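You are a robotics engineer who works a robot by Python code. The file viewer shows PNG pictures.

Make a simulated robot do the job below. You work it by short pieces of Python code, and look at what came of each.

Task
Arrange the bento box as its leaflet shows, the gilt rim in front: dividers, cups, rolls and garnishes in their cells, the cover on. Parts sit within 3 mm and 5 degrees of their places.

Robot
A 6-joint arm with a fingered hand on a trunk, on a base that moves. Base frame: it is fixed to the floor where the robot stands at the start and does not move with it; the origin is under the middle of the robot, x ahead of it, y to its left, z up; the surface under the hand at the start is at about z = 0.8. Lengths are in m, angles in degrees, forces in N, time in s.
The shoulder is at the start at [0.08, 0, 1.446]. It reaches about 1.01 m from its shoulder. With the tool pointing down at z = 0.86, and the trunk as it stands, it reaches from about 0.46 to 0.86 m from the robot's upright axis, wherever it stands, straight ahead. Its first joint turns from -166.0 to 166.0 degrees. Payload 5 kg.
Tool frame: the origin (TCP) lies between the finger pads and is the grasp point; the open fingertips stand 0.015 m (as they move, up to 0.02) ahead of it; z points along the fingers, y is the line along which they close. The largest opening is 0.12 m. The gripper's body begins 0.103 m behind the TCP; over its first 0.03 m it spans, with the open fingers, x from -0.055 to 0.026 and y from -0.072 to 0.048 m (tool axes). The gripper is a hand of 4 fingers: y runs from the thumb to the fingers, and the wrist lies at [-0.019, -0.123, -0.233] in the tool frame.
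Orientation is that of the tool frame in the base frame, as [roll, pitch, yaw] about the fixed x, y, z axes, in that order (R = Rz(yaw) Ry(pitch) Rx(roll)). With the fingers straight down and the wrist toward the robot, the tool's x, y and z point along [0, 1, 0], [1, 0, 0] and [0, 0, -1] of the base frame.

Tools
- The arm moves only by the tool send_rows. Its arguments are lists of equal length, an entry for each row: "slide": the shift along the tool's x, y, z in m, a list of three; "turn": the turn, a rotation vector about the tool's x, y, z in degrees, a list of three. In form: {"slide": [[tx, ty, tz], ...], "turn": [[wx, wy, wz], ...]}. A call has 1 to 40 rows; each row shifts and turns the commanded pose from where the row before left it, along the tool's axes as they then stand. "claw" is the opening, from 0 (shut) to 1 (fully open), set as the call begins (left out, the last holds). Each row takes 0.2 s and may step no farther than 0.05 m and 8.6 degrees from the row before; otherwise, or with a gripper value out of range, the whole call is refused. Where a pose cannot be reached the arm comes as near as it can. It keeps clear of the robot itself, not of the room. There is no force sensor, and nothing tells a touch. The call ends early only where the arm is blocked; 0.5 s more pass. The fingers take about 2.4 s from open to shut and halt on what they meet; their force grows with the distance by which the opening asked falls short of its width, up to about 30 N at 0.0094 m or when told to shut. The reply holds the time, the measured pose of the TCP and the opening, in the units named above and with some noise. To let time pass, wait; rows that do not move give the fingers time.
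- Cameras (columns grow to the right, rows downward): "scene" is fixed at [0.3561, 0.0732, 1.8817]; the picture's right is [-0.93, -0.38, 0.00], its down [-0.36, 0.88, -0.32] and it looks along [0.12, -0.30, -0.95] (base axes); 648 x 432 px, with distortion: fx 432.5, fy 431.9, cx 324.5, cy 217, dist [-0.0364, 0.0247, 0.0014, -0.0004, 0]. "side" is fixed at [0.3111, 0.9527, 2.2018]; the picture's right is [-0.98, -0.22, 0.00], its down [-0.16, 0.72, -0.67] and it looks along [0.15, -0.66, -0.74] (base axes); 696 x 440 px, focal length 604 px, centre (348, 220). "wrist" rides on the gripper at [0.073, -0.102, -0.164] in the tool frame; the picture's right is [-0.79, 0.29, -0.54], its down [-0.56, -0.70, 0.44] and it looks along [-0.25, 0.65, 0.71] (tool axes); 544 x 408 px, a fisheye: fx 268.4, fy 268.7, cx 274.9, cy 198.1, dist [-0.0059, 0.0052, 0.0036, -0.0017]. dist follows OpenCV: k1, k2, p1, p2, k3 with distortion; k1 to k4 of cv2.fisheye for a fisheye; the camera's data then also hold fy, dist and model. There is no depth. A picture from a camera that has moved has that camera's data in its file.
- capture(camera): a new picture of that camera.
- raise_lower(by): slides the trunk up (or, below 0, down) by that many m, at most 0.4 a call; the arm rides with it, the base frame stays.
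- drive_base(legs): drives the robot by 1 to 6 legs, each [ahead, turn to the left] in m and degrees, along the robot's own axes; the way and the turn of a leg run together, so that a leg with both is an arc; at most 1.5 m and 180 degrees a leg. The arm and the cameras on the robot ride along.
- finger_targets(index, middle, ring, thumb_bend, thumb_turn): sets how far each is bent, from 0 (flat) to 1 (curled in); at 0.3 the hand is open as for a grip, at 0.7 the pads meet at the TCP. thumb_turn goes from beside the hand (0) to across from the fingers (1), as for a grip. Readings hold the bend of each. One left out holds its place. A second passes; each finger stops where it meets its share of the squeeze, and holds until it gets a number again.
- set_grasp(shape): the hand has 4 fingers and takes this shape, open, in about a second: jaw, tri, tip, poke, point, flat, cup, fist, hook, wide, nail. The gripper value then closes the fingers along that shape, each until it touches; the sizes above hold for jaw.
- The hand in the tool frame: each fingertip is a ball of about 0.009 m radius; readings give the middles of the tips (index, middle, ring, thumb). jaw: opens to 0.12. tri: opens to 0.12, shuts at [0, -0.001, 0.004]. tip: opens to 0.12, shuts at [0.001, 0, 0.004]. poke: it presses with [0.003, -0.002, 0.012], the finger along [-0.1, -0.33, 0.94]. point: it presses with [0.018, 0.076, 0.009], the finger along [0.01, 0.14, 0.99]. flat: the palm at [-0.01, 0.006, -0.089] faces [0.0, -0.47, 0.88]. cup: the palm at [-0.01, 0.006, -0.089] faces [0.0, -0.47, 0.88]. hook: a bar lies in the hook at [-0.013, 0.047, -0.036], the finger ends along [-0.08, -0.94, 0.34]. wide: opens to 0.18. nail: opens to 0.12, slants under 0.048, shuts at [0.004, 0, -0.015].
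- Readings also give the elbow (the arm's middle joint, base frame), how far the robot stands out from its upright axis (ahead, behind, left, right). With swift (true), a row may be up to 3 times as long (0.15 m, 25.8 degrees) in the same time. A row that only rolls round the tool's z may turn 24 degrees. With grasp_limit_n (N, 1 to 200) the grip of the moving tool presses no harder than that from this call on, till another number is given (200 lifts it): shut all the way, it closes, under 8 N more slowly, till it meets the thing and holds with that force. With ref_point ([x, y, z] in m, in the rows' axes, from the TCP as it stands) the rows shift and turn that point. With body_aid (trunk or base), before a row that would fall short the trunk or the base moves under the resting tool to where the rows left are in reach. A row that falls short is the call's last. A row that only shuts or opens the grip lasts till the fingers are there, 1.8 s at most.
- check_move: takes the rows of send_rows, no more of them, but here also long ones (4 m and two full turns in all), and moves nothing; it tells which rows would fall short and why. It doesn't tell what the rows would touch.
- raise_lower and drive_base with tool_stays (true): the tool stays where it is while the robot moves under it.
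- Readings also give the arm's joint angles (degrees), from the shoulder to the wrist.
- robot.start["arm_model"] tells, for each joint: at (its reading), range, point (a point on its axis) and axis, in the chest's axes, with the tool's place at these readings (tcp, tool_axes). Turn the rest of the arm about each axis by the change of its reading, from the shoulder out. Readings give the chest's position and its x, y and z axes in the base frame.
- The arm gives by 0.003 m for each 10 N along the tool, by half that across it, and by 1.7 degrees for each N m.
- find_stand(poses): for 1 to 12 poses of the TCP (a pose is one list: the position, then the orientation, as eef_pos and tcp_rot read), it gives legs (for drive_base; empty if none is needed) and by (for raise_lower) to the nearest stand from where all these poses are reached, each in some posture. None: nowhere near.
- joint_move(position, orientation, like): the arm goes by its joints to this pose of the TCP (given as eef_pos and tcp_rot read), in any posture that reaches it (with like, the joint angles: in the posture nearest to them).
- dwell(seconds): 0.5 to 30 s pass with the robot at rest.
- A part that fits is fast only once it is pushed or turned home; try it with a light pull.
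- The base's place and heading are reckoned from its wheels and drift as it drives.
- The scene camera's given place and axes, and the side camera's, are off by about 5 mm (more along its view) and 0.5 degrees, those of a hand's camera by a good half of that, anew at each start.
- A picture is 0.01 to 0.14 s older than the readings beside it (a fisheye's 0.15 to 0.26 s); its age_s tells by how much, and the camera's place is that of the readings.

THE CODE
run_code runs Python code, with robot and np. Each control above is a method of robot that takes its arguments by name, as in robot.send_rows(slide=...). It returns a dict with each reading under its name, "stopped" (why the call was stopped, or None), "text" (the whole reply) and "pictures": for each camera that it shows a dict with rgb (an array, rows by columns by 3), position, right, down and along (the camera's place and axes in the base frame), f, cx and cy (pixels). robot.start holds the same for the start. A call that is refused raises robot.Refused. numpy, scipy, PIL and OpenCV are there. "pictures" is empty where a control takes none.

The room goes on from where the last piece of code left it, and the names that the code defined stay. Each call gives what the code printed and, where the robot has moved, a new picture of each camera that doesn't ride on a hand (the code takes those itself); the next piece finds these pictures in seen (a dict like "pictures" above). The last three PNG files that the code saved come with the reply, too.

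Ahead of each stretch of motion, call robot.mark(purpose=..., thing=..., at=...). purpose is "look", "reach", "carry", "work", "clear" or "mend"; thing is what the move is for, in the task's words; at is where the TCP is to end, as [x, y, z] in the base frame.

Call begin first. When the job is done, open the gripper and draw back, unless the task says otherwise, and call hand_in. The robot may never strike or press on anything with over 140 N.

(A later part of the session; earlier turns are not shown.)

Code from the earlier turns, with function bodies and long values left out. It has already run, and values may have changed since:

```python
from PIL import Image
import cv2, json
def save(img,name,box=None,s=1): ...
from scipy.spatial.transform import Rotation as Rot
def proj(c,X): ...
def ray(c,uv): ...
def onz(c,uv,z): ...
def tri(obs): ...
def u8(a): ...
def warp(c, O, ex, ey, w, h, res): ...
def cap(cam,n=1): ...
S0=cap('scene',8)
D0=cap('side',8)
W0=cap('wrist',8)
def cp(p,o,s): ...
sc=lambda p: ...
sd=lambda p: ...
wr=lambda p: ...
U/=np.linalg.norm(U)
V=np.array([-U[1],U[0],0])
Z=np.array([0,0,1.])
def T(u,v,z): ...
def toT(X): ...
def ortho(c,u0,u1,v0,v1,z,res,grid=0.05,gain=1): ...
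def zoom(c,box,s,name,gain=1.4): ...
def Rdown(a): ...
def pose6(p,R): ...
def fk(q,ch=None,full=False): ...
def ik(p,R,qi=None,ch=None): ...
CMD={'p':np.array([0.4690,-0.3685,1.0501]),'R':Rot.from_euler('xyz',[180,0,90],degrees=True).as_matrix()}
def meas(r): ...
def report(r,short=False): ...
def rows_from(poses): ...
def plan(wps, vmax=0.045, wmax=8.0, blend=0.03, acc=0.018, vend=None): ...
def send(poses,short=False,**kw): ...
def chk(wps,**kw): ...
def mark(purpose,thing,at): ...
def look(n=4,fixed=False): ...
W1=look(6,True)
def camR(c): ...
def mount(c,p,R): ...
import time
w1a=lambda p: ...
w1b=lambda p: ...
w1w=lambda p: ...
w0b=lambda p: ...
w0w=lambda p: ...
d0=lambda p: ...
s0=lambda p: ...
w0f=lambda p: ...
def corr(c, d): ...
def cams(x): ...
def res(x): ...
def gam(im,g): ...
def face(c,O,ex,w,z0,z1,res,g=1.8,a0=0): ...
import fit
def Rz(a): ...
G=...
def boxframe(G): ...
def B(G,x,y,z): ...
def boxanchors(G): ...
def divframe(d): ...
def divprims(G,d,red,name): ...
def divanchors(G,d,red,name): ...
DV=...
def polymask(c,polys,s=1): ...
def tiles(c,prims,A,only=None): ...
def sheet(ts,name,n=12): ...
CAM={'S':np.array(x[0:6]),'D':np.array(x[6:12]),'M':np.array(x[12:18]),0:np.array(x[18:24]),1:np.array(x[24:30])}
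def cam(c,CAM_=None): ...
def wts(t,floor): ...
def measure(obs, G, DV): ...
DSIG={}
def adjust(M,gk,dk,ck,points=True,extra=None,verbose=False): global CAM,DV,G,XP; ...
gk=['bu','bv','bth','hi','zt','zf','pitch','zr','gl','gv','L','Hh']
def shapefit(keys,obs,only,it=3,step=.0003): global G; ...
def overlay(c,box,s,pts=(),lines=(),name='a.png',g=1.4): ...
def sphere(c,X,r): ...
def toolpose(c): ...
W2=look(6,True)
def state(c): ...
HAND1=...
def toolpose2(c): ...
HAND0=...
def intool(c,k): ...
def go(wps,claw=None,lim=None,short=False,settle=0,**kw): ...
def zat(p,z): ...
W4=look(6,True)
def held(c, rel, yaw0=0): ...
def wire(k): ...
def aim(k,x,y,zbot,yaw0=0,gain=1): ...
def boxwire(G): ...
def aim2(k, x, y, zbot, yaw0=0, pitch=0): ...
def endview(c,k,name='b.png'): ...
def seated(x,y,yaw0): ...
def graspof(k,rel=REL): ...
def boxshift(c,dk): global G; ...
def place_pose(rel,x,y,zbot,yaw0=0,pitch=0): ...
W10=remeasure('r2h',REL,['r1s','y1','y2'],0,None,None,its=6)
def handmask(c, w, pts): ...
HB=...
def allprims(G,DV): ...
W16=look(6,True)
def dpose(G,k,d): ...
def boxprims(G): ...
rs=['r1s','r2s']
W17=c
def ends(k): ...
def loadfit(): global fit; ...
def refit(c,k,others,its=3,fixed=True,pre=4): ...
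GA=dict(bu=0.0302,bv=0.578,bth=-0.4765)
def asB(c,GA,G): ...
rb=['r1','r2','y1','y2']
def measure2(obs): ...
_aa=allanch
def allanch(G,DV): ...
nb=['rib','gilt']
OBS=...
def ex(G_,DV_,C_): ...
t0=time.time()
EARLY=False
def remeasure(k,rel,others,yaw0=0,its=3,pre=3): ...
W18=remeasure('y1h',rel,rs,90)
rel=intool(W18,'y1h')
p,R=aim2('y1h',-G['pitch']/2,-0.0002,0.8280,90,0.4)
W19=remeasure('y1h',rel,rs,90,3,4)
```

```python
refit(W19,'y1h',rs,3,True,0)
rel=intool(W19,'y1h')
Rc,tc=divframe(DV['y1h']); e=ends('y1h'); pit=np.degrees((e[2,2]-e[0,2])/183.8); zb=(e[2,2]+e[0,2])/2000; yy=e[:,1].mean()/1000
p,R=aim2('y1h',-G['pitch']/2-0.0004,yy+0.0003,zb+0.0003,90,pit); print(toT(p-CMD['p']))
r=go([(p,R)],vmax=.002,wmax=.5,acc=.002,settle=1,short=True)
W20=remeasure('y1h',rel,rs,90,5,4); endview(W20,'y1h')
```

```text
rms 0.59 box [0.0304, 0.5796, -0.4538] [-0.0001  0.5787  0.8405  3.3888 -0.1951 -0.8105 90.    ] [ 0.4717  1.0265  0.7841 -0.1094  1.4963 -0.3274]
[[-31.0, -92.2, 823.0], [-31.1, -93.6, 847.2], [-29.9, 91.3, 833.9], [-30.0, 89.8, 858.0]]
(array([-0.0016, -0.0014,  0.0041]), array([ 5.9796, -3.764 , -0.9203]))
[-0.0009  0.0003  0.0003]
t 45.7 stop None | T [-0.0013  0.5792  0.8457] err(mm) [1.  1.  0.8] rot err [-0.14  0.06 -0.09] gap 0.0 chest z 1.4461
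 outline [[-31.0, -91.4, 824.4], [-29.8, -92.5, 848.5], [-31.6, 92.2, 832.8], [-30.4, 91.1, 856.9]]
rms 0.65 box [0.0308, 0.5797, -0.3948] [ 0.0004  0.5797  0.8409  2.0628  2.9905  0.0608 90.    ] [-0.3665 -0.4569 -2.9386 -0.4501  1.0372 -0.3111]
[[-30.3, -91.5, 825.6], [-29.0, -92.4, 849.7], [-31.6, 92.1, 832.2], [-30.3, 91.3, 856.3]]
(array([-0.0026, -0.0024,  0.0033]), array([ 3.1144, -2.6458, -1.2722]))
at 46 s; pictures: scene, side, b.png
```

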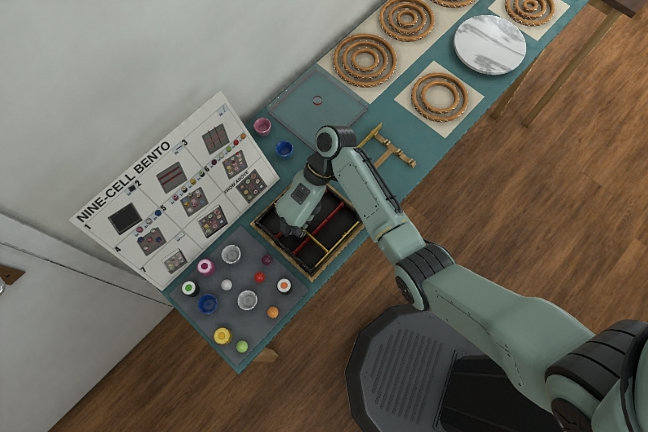

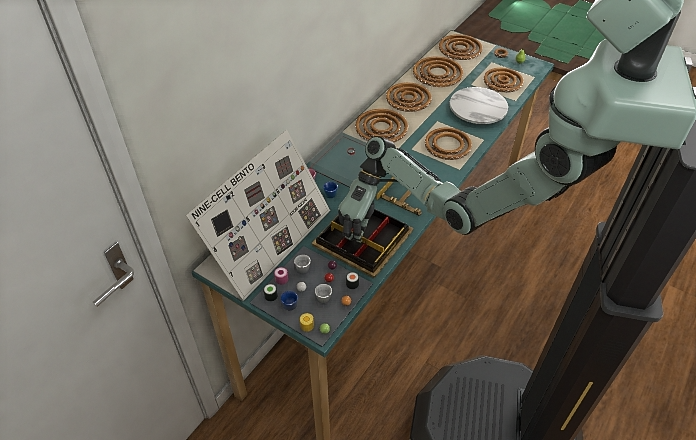

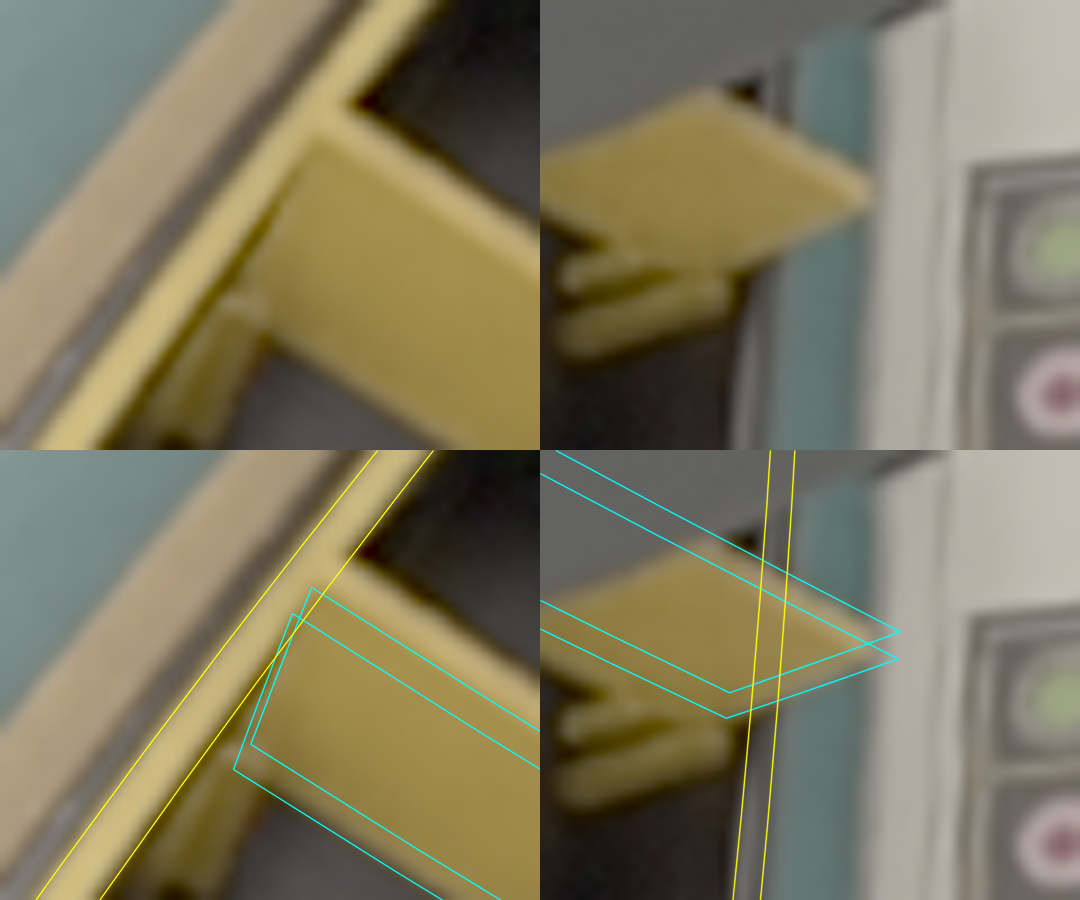

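```python
src=open('fit.py').read().replace("m=4; n=2","m=max(4,int(2.5*sig[1])+1); n=2"); open('fit.py','w').write(src); loadfit()
def coarse(c,k,others,its=4):
    c2=dict(c); c2['rgb']=cv2.GaussianBlur(c['rgb'].astype(np.float32),(0,0),1.8); c2['mask']=cv2.erode(c['mask'],np.ones((5,5)))
    fit.MERGE=(k,)
    for it in range(its):
        cc=cam(c2); dv={q:DV[q] for q in [k]+others}; P=allprims(G,dv); ts={}
        for q,(X,sz) in allanch(G,dv).items():
            if q.startswith(k+'|'):
                t=fit.tile(cc,P,X,11,proj,ray,(2.0,2.2),c2['mask'])
                if t: ts[q]=t
        ks=list(ts); m=(c,ks,np.array([ts[q]['p']+np.clip(ts[q]['d'],-3,3) for q in ks]),np.array([wts(ts[q],.3) for q in ks]),ts)
        DSIG[k]=(DV[k][:6].copy(),np.array([.001,.001,.001,1,1,.5])); adjust([m],[],[k],[],points=False); del DSIG[k]
    fit.MERGE=(); print(' coarse',ends(k).tolist())
def remeasure(k,rel,others,yaw0=0,its=3,pre=2,c=None):
    if c is None: c=look(6,True); c['mask']=polymask(c,[HAND0])
    DV[k]=held(c,rel,yaw0); coarse(c,k,others); refit(c,k,others,its,True,pre); return c
remeasure('y1h',rel,rs,90,4,3,W20); endview(W20,'y1h')
```

```text
coarse [[-27.5, -92.4, 830.6], [-29.2, -92.3, 854.8], [-30.3, 91.3, 829.7], [-31.9, 91.4, 853.8]]
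 outline [[-28.0, -92.5, 830.4], [-29.2, -92.5, 854.5], [-30.0, 91.3, 830.2], [-31.3, 91.3, 854.4]]
rms 0.61 box [0.0301, 0.5797, -0.4203] [ 0.0003  0.5793  0.8422  0.2931 -3.3153  0.0073 90.    ] [-0.1883 -1.2027 -2.1271 -0.4102  1.2852 -0.1946]
[[-28.4, -92.4, 829.6], [-29.8, -92.5, 853.8], [-29.8, 91.3, 830.6], [-31.2, 91.2, 854.7]]
(array([-0.0021, -0.0028,  0.0021]), array([ 9.4567, -0.9349, -1.1093]))
at 46 s; pictures: b.png
```

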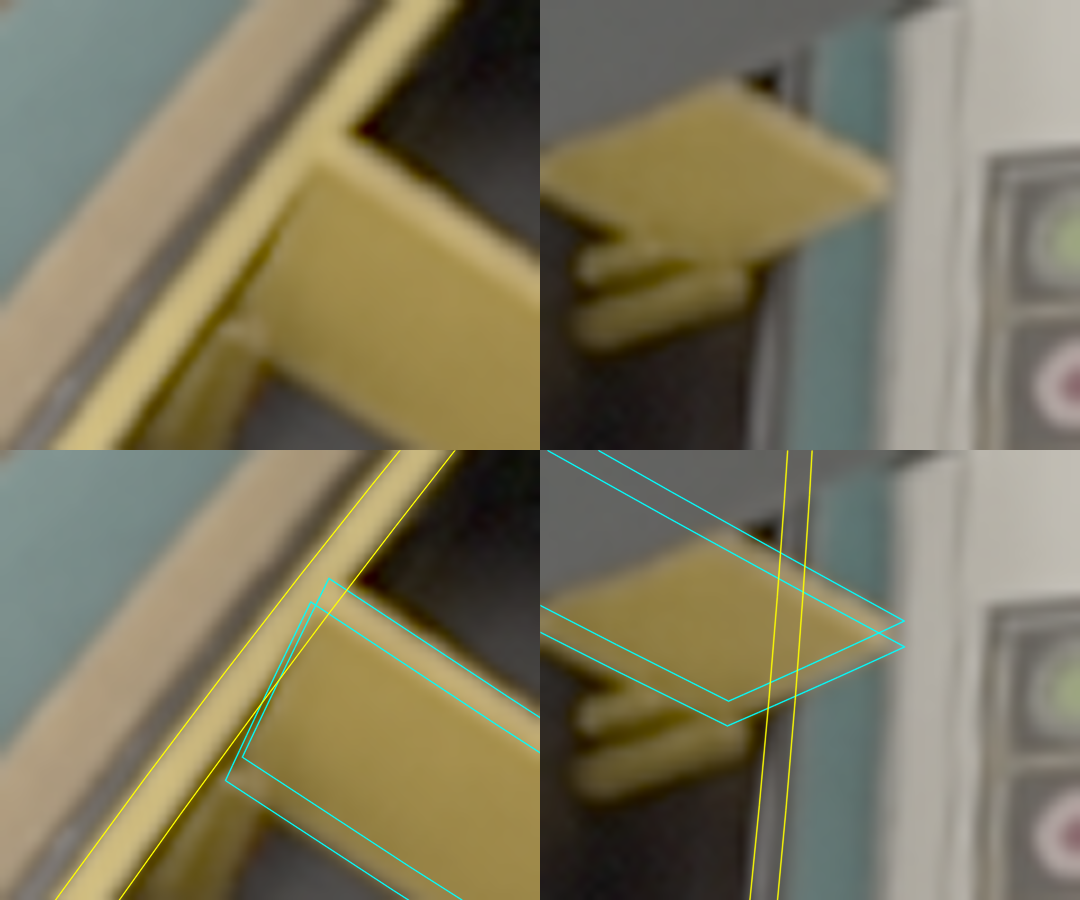

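```python
DV['y1h']=held(W20,intool(W18,'y1h') if False else (np.array([-0.0018,-0.0009,0.005]),np.array([5.76,-0.6,-1.1])),90); print(ends('y1h').tolist())
refit(W20,'y1h',rs,4,True,2); endview(W20,'y1h')
c=W20; a=overlay(cam(c['S']),(265,195,345,275),9,lines=wire('y1h'),name=None); b=overlay(cam(c['D']),(320,195,400,275),9,lines=wire('y1h'),name=None)
Image.fromarray(np.hstack([a,b])).save('a.png')
```

```text
[[-31.4, -92.8, 827.4], [-31.3, -92.8, 851.6], [-32.8, 90.9, 827.4], [-32.6, 90.9, 851.6]]
 outline [[-30.4, -92.8, 827.2], [-31.9, -93.0, 851.3], [-30.3, 91.0, 829.1], [-31.9, 90.7, 853.2]]
rms 0.61 box [0.03, 0.5797, -0.3937] [-0.0013  0.579   0.84    0.9327 -4.4605 -0.7008 90.    ] [ 0.1893 -1.2605 -1.8799 -0.2839  0.5693 -0.0459]
[[-30.7, -92.6, 826.4], [-32.6, -92.9, 850.5], [-29.9, 91.2, 829.4], [-31.7, 90.8, 853.5]]
(array([-0.0019, -0.0017,  0.0044]), array([10.5659, -1.684 , -0.3953]))
at 46 s; pictures: b.png, a.png
```

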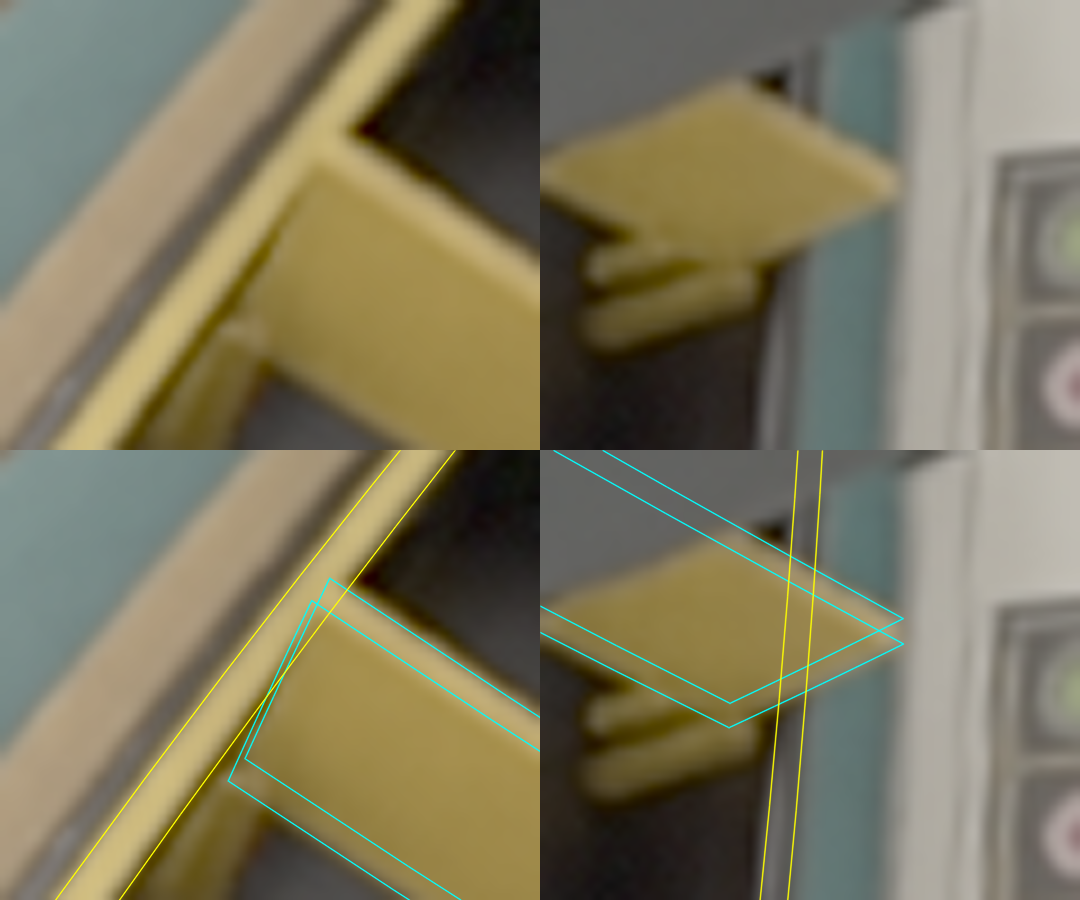

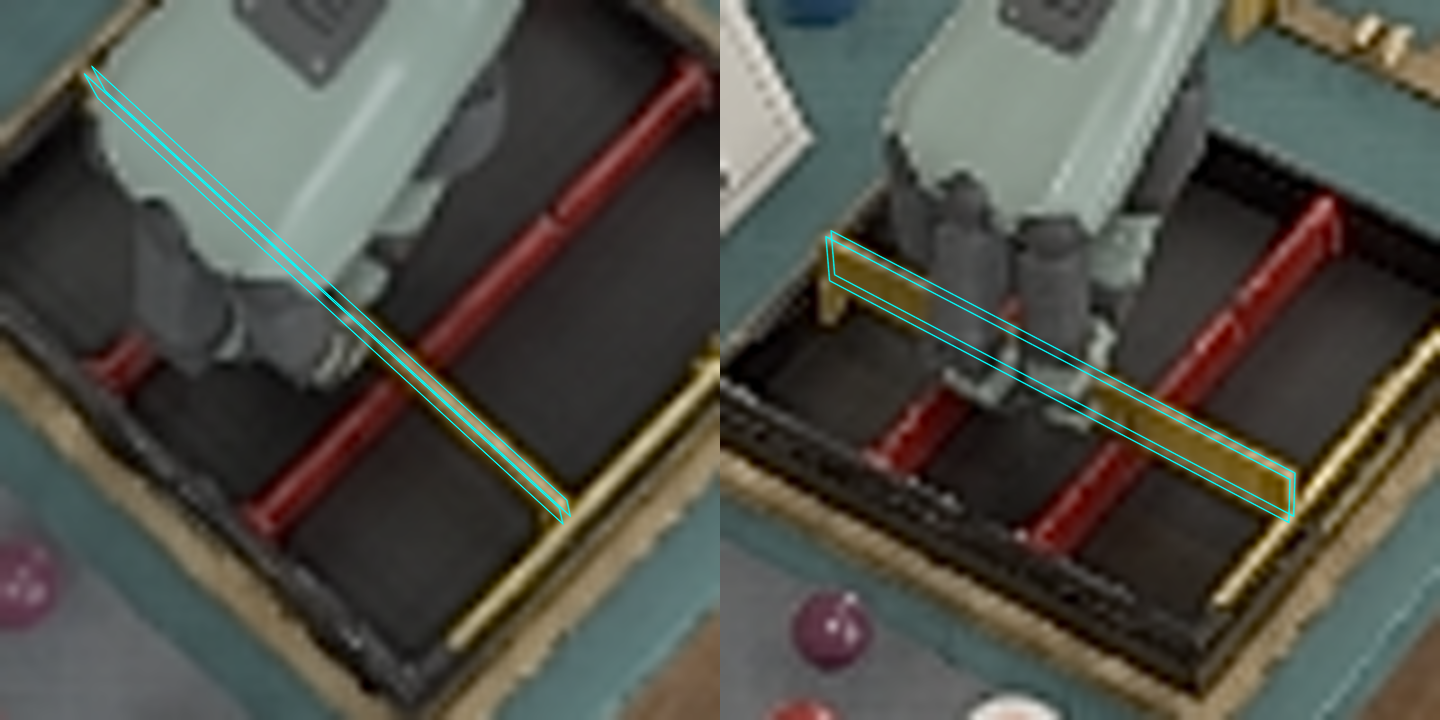

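```python
rel=intool(W20,'y1h')
d=T(0.0004,0.0004,0)+Z*(G['zd']-0.0006-0.8279); Rn=Rot.from_rotvec(V*2.0,degrees=True).as_matrix()@CMD['R']
r=go([(CMD['p']+d*[1,1,0.25],Rn),(CMD['p']+d,Rn)],vmax=.003,wmax=1,acc=.002,blend=.001,settle=1,short=True)
W21=remeasure('y1h',(np.array([-0.0018,-0.0012,0.0045]),np.array([8,-0.6,-1.])),rs,90,3,2); endview(W21,'y1h'); zoom(W21,(60,80,440,408),3.6,'w.png',1.8)
```

```text
t 47.6 stop None | T [-0.0014  0.5787  0.8272] err(mm) [0.4 0.1 1.2] rot err [-0.02 -0.04 -0.21] gap 0.0 chest z 1.4443
 coarse [[-32.0, -93.0, 808.9], [-33.0, -93.3, 833.1], [-30.0, 90.7, 811.2], [-31.0, 90.5, 835.3]]
 outline [[-31.1, -93.0, 809.8], [-31.5, -93.2, 834.0], [-29.7, 90.8, 811.5], [-30.0, 90.5, 835.7]]
rms 0.68 box [0.03, 0.5798, -0.5047] [-0.0006  0.5792  0.8225  0.6022 -0.378  -0.9453 90.    ] [ 1.2022  2.2152  1.5467  0.3149  0.773  -0.7514]
[[-31.2, -92.6, 809.4], [-31.4, -92.8, 833.6], [-29.8, 91.2, 811.4], [-30.0, 90.9, 835.5]]
(array([-0.0012, -0.0018,  0.0042]), array([ 8.3931, -1.237 , -0.2285]))
at 48 s; pictures: scene, side, b.png, w.png
```

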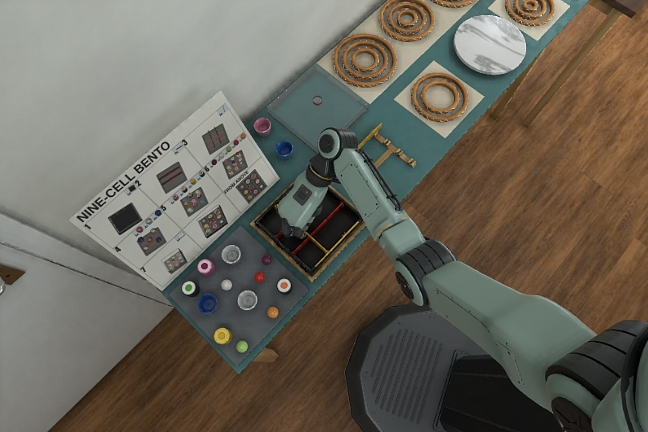

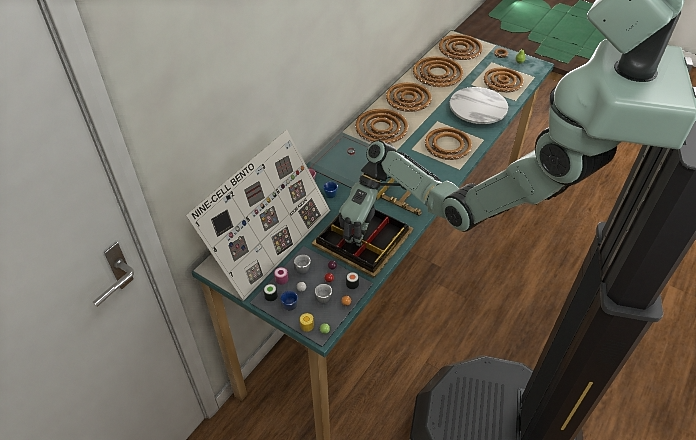

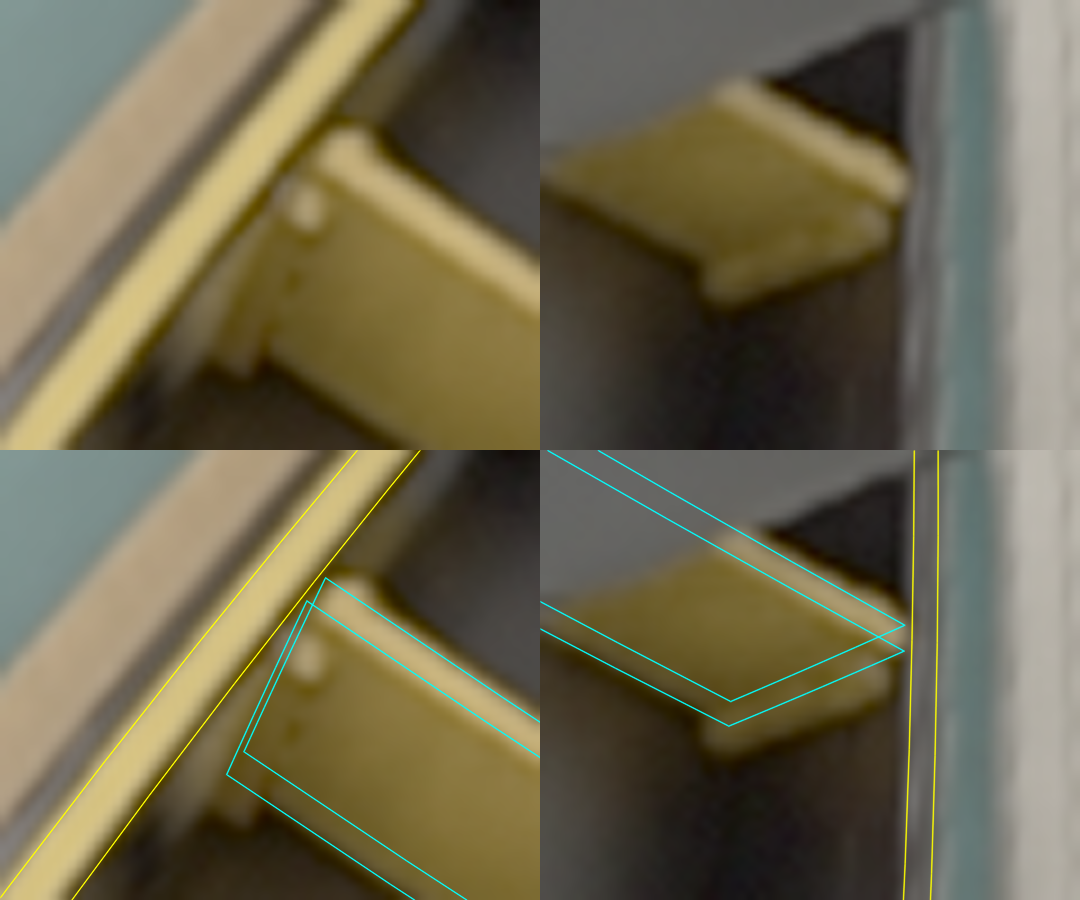

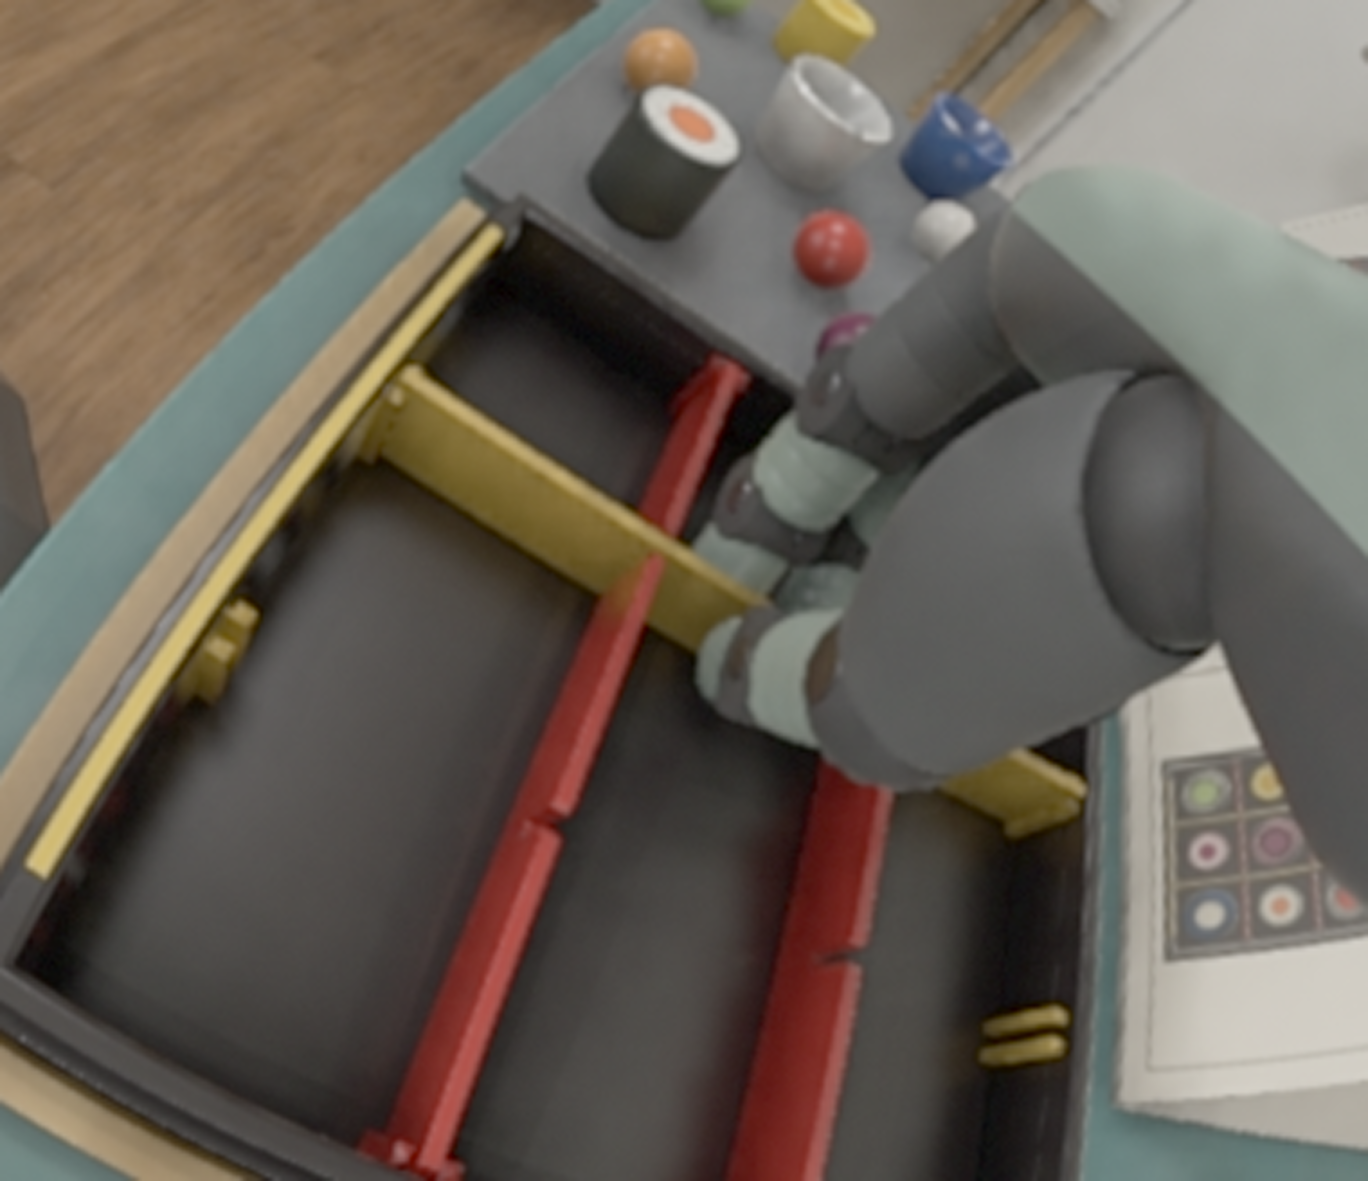

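```python
mark('work','yellow divider',CMD['p']-Z*.0025)
r=send([(CMD['p']-Z*.0013,CMD['R']),(CMD['p']-Z*.0025,CMD['R'])],True)
c=look(4); zoom(c,(140,160,380,330),4,'a.png',1.8)
mark('clear','yellow divider',zat(CMD['p'],0.865))
r=send([(CMD['p'],CMD['R'])],True,claw=0.10)
REL=(np.array([-0.0003,-0.001,0.0062]),np.array([5.0,0,-1.0]))
pg,Rg=graspof('y2',REL); pg=pg+T(0.0,0.0006,0.0003); print(DV['y2'],toT(pg))
mark('reach','second yellow divider',pg)
r=go([(zat(CMD['p'],0.875),CMD['R']),(zat(pg,0.875),Rg),(zat(pg,0.845),Rg)],vmax=.045,acc=.014,blend=.025,settle=1,short=True)
c=W23=look(6,True); c['mask']=polymask(c,[HAND1],2.5)*polymask(c,[HAND0]); zoom(c,(0,0,400,340),3.5,'w.png',1.6)
for it in range(3):
    M=measure([(c,['y2'],['y2'])],G,DV); s=adjust(M,[],[],[c['id']],points=False)
print(CAM[c['id']],intool(c,'y2')); p2,R2=toolpose2(c); print(toT(CMD['p']-p2))
```

```text
t 48.3 stop None | T [-0.0012  0.5786  0.8267] err(mm) [0.7 0.  3.2] rot err [ 0.08 -0.14 -0.21] gap 0.0 chest z 1.4443
t 49.8 stop None | T [-0.004   0.5803  0.8256] err(mm) [-2.2  1.7  2.1] rot err [ 0.08  0.06 -0.02] gap 0.0147 chest z 1.4464
[ 0.2808  0.6273  0.8177  0.4652 -0.0596 -0.5846] [0.2805 0.6284 0.8243]
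t 53.5 stop None | T [0.281  0.6268 0.8441] err(mm) [ 0.5 -1.5 -0.9] rot err [-0.21 -0.24 -0.07] gap 0.0115 chest z 1.4452
[-2.0147  0.0657  0.1393 -0.0905 -0.6745  0.5474] (array([-0.0009, -0.0032,  0.0265]), array([ 4.3474,  0.1065, -1.1345]))
[0.0006 0.0001 0.0006]
at 54 s; pictures: scene, side, a.png, w.png
```

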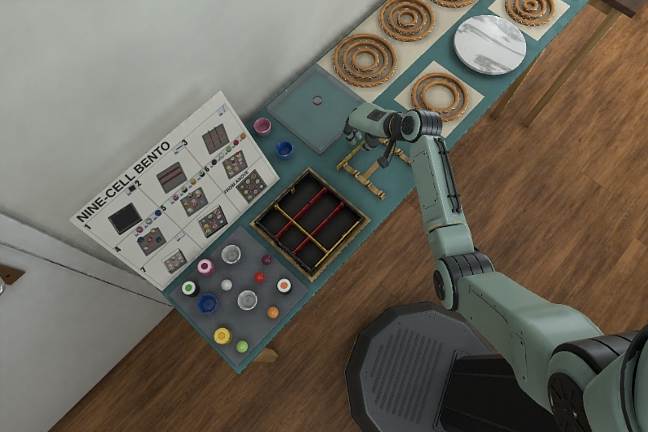

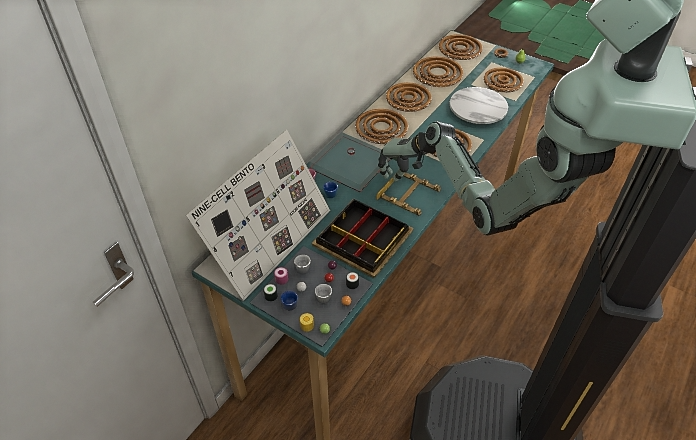

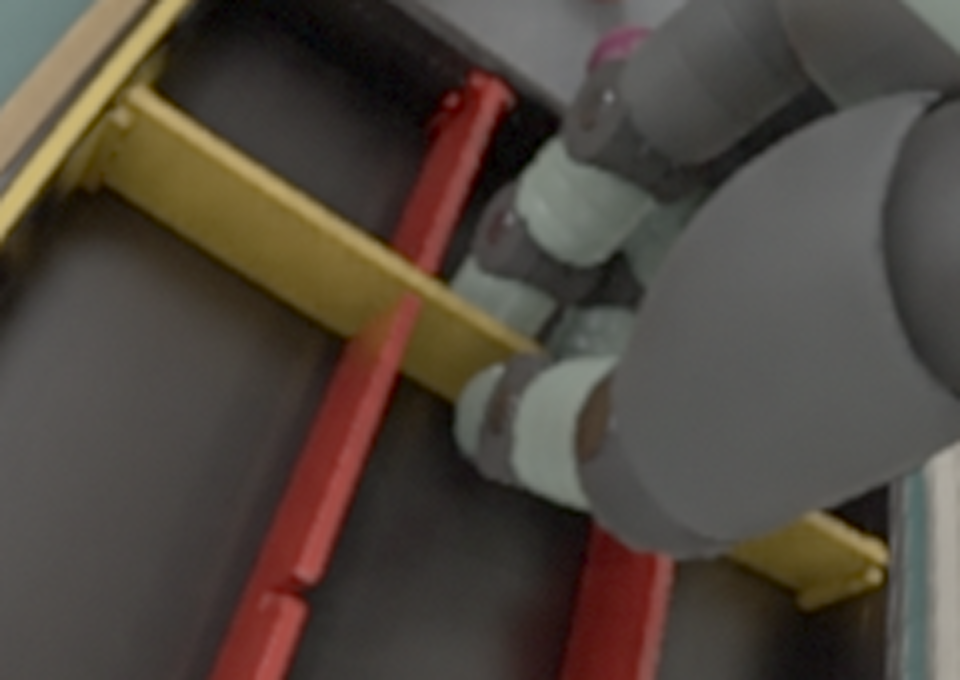

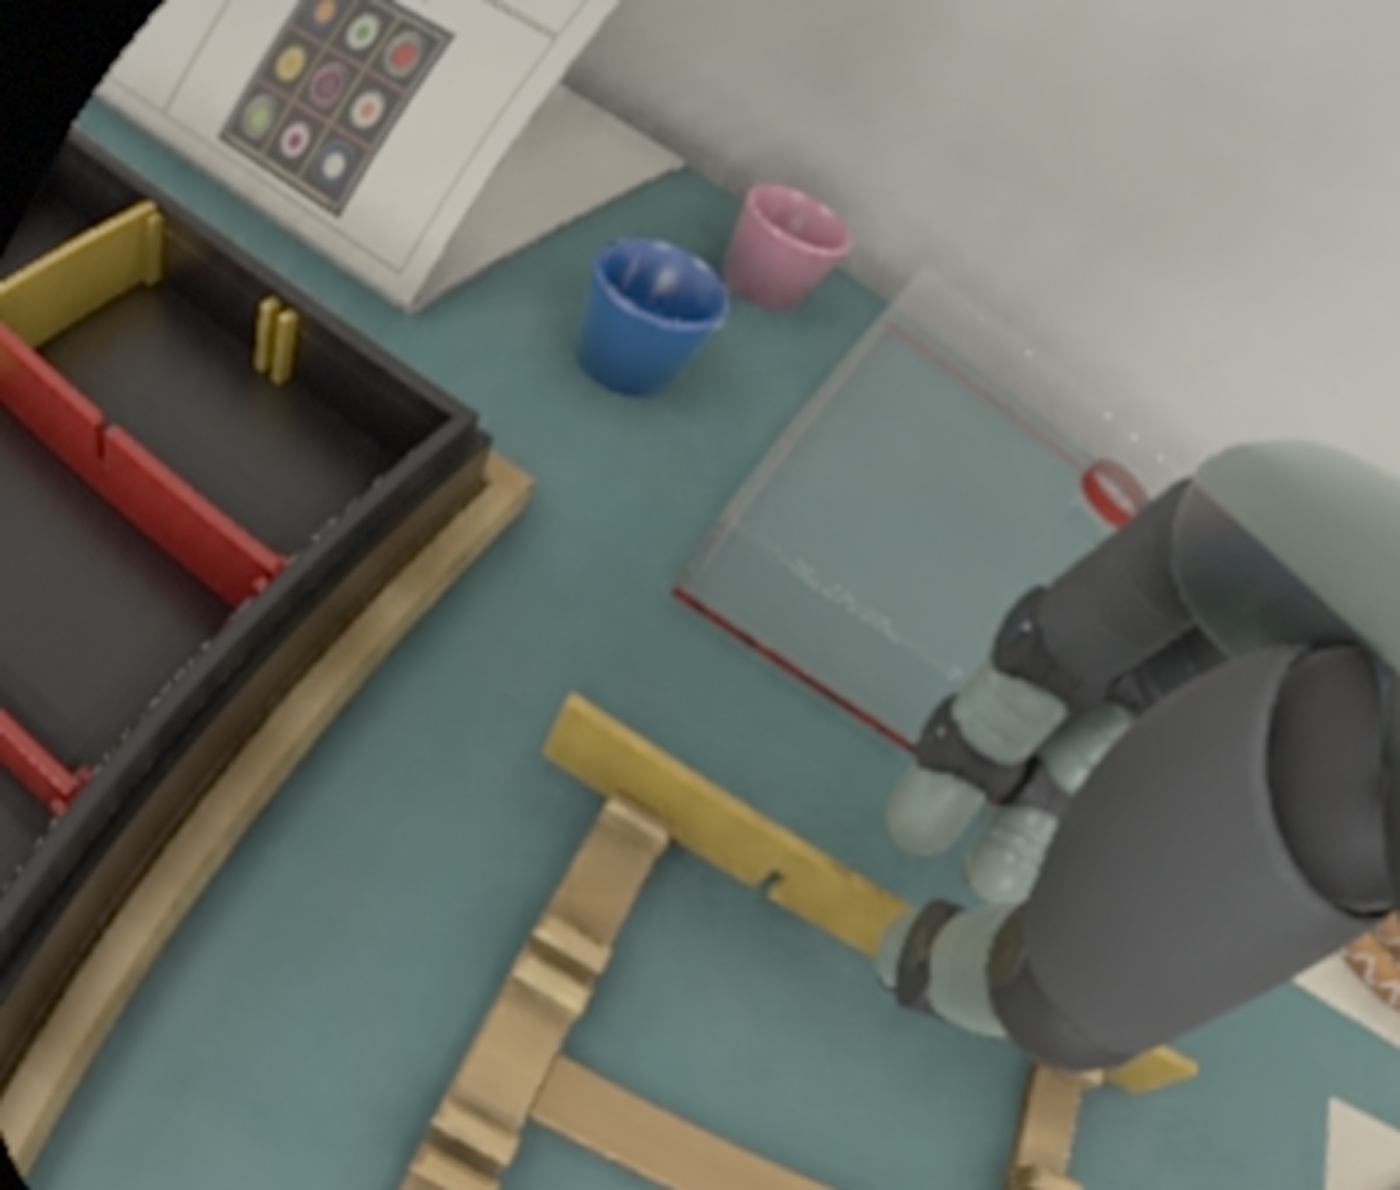

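```python
c=W23
for k in 'SD': c[k]['mask']=handmask(c[k],c,HB)
DV['y1f']=dpose(G,'y1s',None); DV['y1f'][2]+=.001
DSIG['y1f']=(DV['y1f'][:6].copy(),np.array([.0004,.0004,.01,3,.5,.2]))
for it in range(4):
    M=measure([(c,rs+['y1f','y2'],None),(c['S'],rs+['y1f'],None),(c['D'],rs+['y1f'],None)],G,DV); s=adjust(M,['bu','bv','bth'],['y1f'],[c['id']],points=False)
print([round(float(G[q]),4) for q in ('bu','bv','bth')],ends('y1f').tolist(),G['zd'])
a=overlay(cam(c),(0,40,110,150),7,name=None,g=1.8); b=overlay(cam(c['D']),(310,190,420,300),7,name=None,g=1.8)
Image.fromarray(np.hstack([a,b])).save('a.png')
```

```text
[0.0303, 0.5798, -0.4121] [[-31.4, -91.4, 809.8], [-31.5, -91.4, 833.9], [-31.0, 92.4, 810.0], [-31.1, 92.4, 834.2]] 0.8096118790247541
at 54 s; pictures: a.png
```

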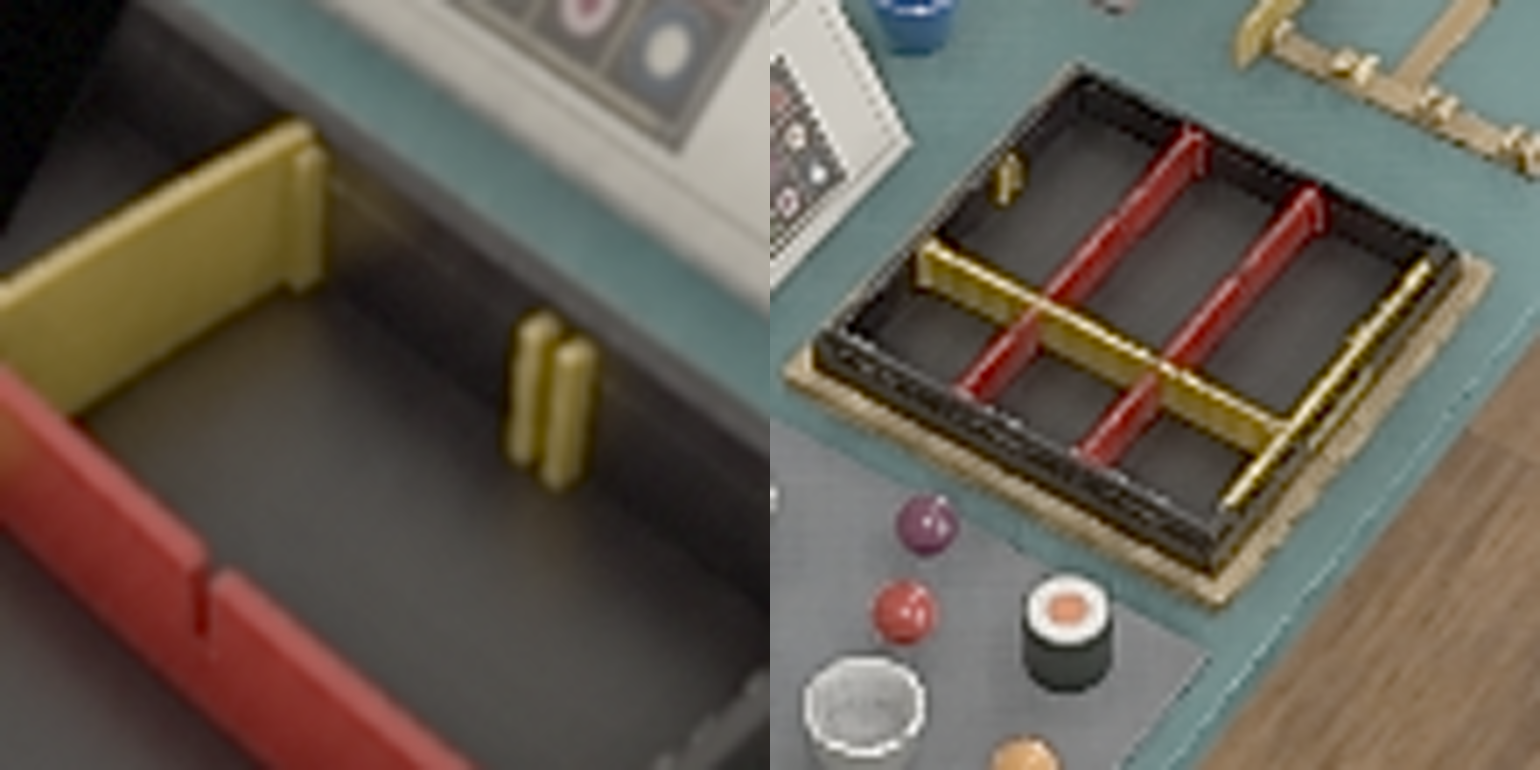

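```python
G['o3']=0.0004; r3=rs+['y1s']
pc=pg+T(0.0003,-0.0002,0.0008)
r=go([(pc,CMD['R'])],vmax=.012,acc=.006,short=True)
r=send([(CMD['p'],CMD['R'])],True,claw=0.0,grasp_limit_n=14)
RELH=(np.array([-0.001,-0.001,0.0058]),np.array([5.7,-0.3,-1.1]))
ph,Rh=place_pose(RELH,G['pitch']/2,0.0,G['zt']+0.006,90,0.3); ph=ph+T(0.0006,0,0.0003)
mark('carry','second yellow divider',zat(ph,0.828))
r=go([(zat(CMD['p'],0.862),CMD['R']),(zat(CMD['p'],0.884)-U*.02-V*.01,CMD['R']),(zat(ph,0.884),Rh),(ph,Rh)],vmax=.04,acc=.012,blend=.025,settle=1,short=True)
W24=remeasure('y2h',RELH,r3,90,4,2); endview(W24,'y2h')
```

```text
t 54.6 stop None | T [0.2821 0.6291 0.826 ] err(mm) [1.3 0.9 0.9] rot err [-0.21 -0.24  0.03] gap 0.0115 chest z 1.4452
t 55.7 stop None | T [0.2817 0.6279 0.8266] err(mm) [ 0.9 -0.2  1.5] rot err [-0.21 -0.24  0.03] gap 0.0 chest z 1.4452
t 59.6 stop None | T [0.0601 0.5779 0.8578] err(mm) [-1.5 -0.7 -1. ] rot err [-0.05 -0.3  -0.36] gap 0.0003 chest z 1.4452
 coarse [[31.2, -94.4, 840.5], [31.1, -94.6, 864.6], [33.0, 89.3, 841.7], [32.9, 89.1, 865.9]]
 outline [[30.1, -93.7, 840.1], [30.3, -94.0, 864.3], [32.7, 90.0, 842.2], [32.9, 89.7, 866.4]]
rms 0.6 box [0.0301, 0.5798, -0.4818] [ 0.0607  0.5778  0.8532  0.9335  0.5683 -1.3858 90.    ] [ 0.2167 -0.2067  2.375   0.9936  3.2516  0.0182]
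[[29.0, -93.5, 839.6], [29.3, -93.8, 863.8], [31.9, 90.3, 842.5], [32.2, 89.9, 866.7]]
(array([-0.0002, -0.0005,  0.0048]), array([ 5.0549, -0.7863, -0.6339]))
at 60 s; pictures: scene, side, b.png
```

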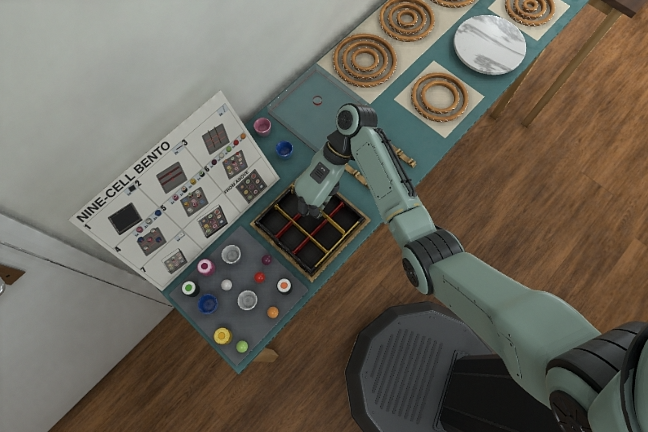

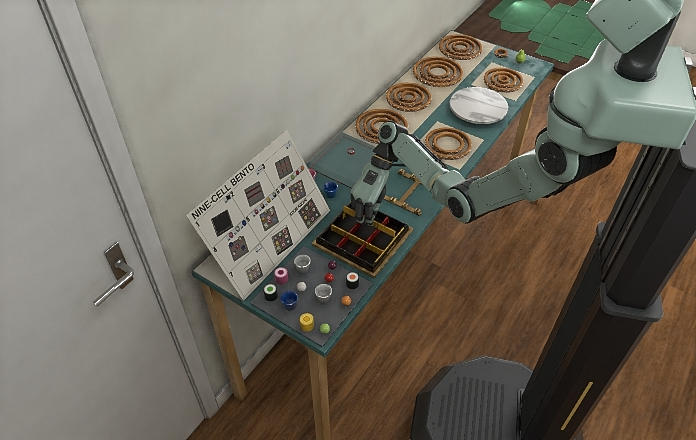

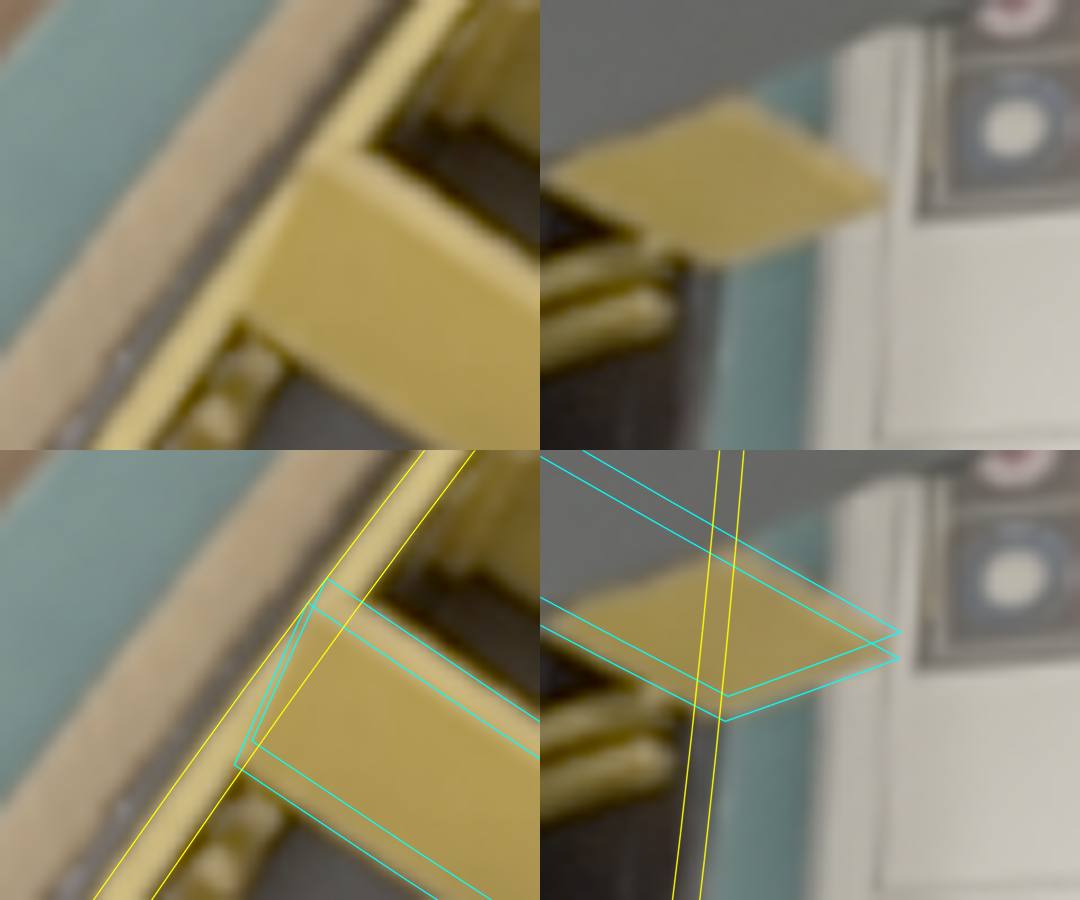

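```python
refit(W24,'y2h',r3,4,True,0)
rel=intool(W24,'y2h')
p,R=aim2('y2h',G['pitch']/2,0.0,0.8358,90,0.3); print(toT(p-CMD['p']))
r=go([(p,R)],vmax=.003,wmax=1,acc=.002,settle=1,short=True)
c=W25=look(6,True); c['mask']=polymask(c,[HAND0]); DV['y2h']=held(c,rel,90); refit(c,'y2h',r3,5,True,0); endview(c,'y2h')
```

```text
rms 0.6 box [0.0301, 0.5798, -0.4789] [ 0.0606  0.5778  0.8532  0.8687  0.6306 -1.3342 90.    ] [ 0.3273 -0.4812  2.6323  0.7338  3.0728 -0.0579]
[[29.0, -93.5, 839.7], [29.3, -93.8, 863.9], [31.7, 90.3, 842.5], [32.0, 89.9, 866.6]]
(array([-0.0003, -0.0005,  0.0047]), array([ 4.9612, -0.7181, -0.6825]))
[ 0.0005  0.0018 -0.0053]
t 60.7 stop None | T [0.0614 0.5799 0.8541] err(mm) [-0.6 -0.5  0.5] rot err [ 0.21  0.04 -0.11] gap 0.0003 chest z 1.4452
rms 0.58 box [0.0301, 0.5799, -0.4687] [ 0.0609  0.5797  0.847  -0.0316  0.5185 -0.0417 90.    ] [-1.6104 -0.0768  1.9383  1.3436  2.7245  0.1439]
[[31.3, -91.8, 835.0], [31.6, -91.8, 859.2], [30.0, 92.0, 834.9], [30.2, 92.0, 859.1]]
(array([-0.0002, -0.0003,  0.0054]), array([ 4.7906, -0.2434, -0.8557]))
at 61 s; pictures: scene, side, b.png
```

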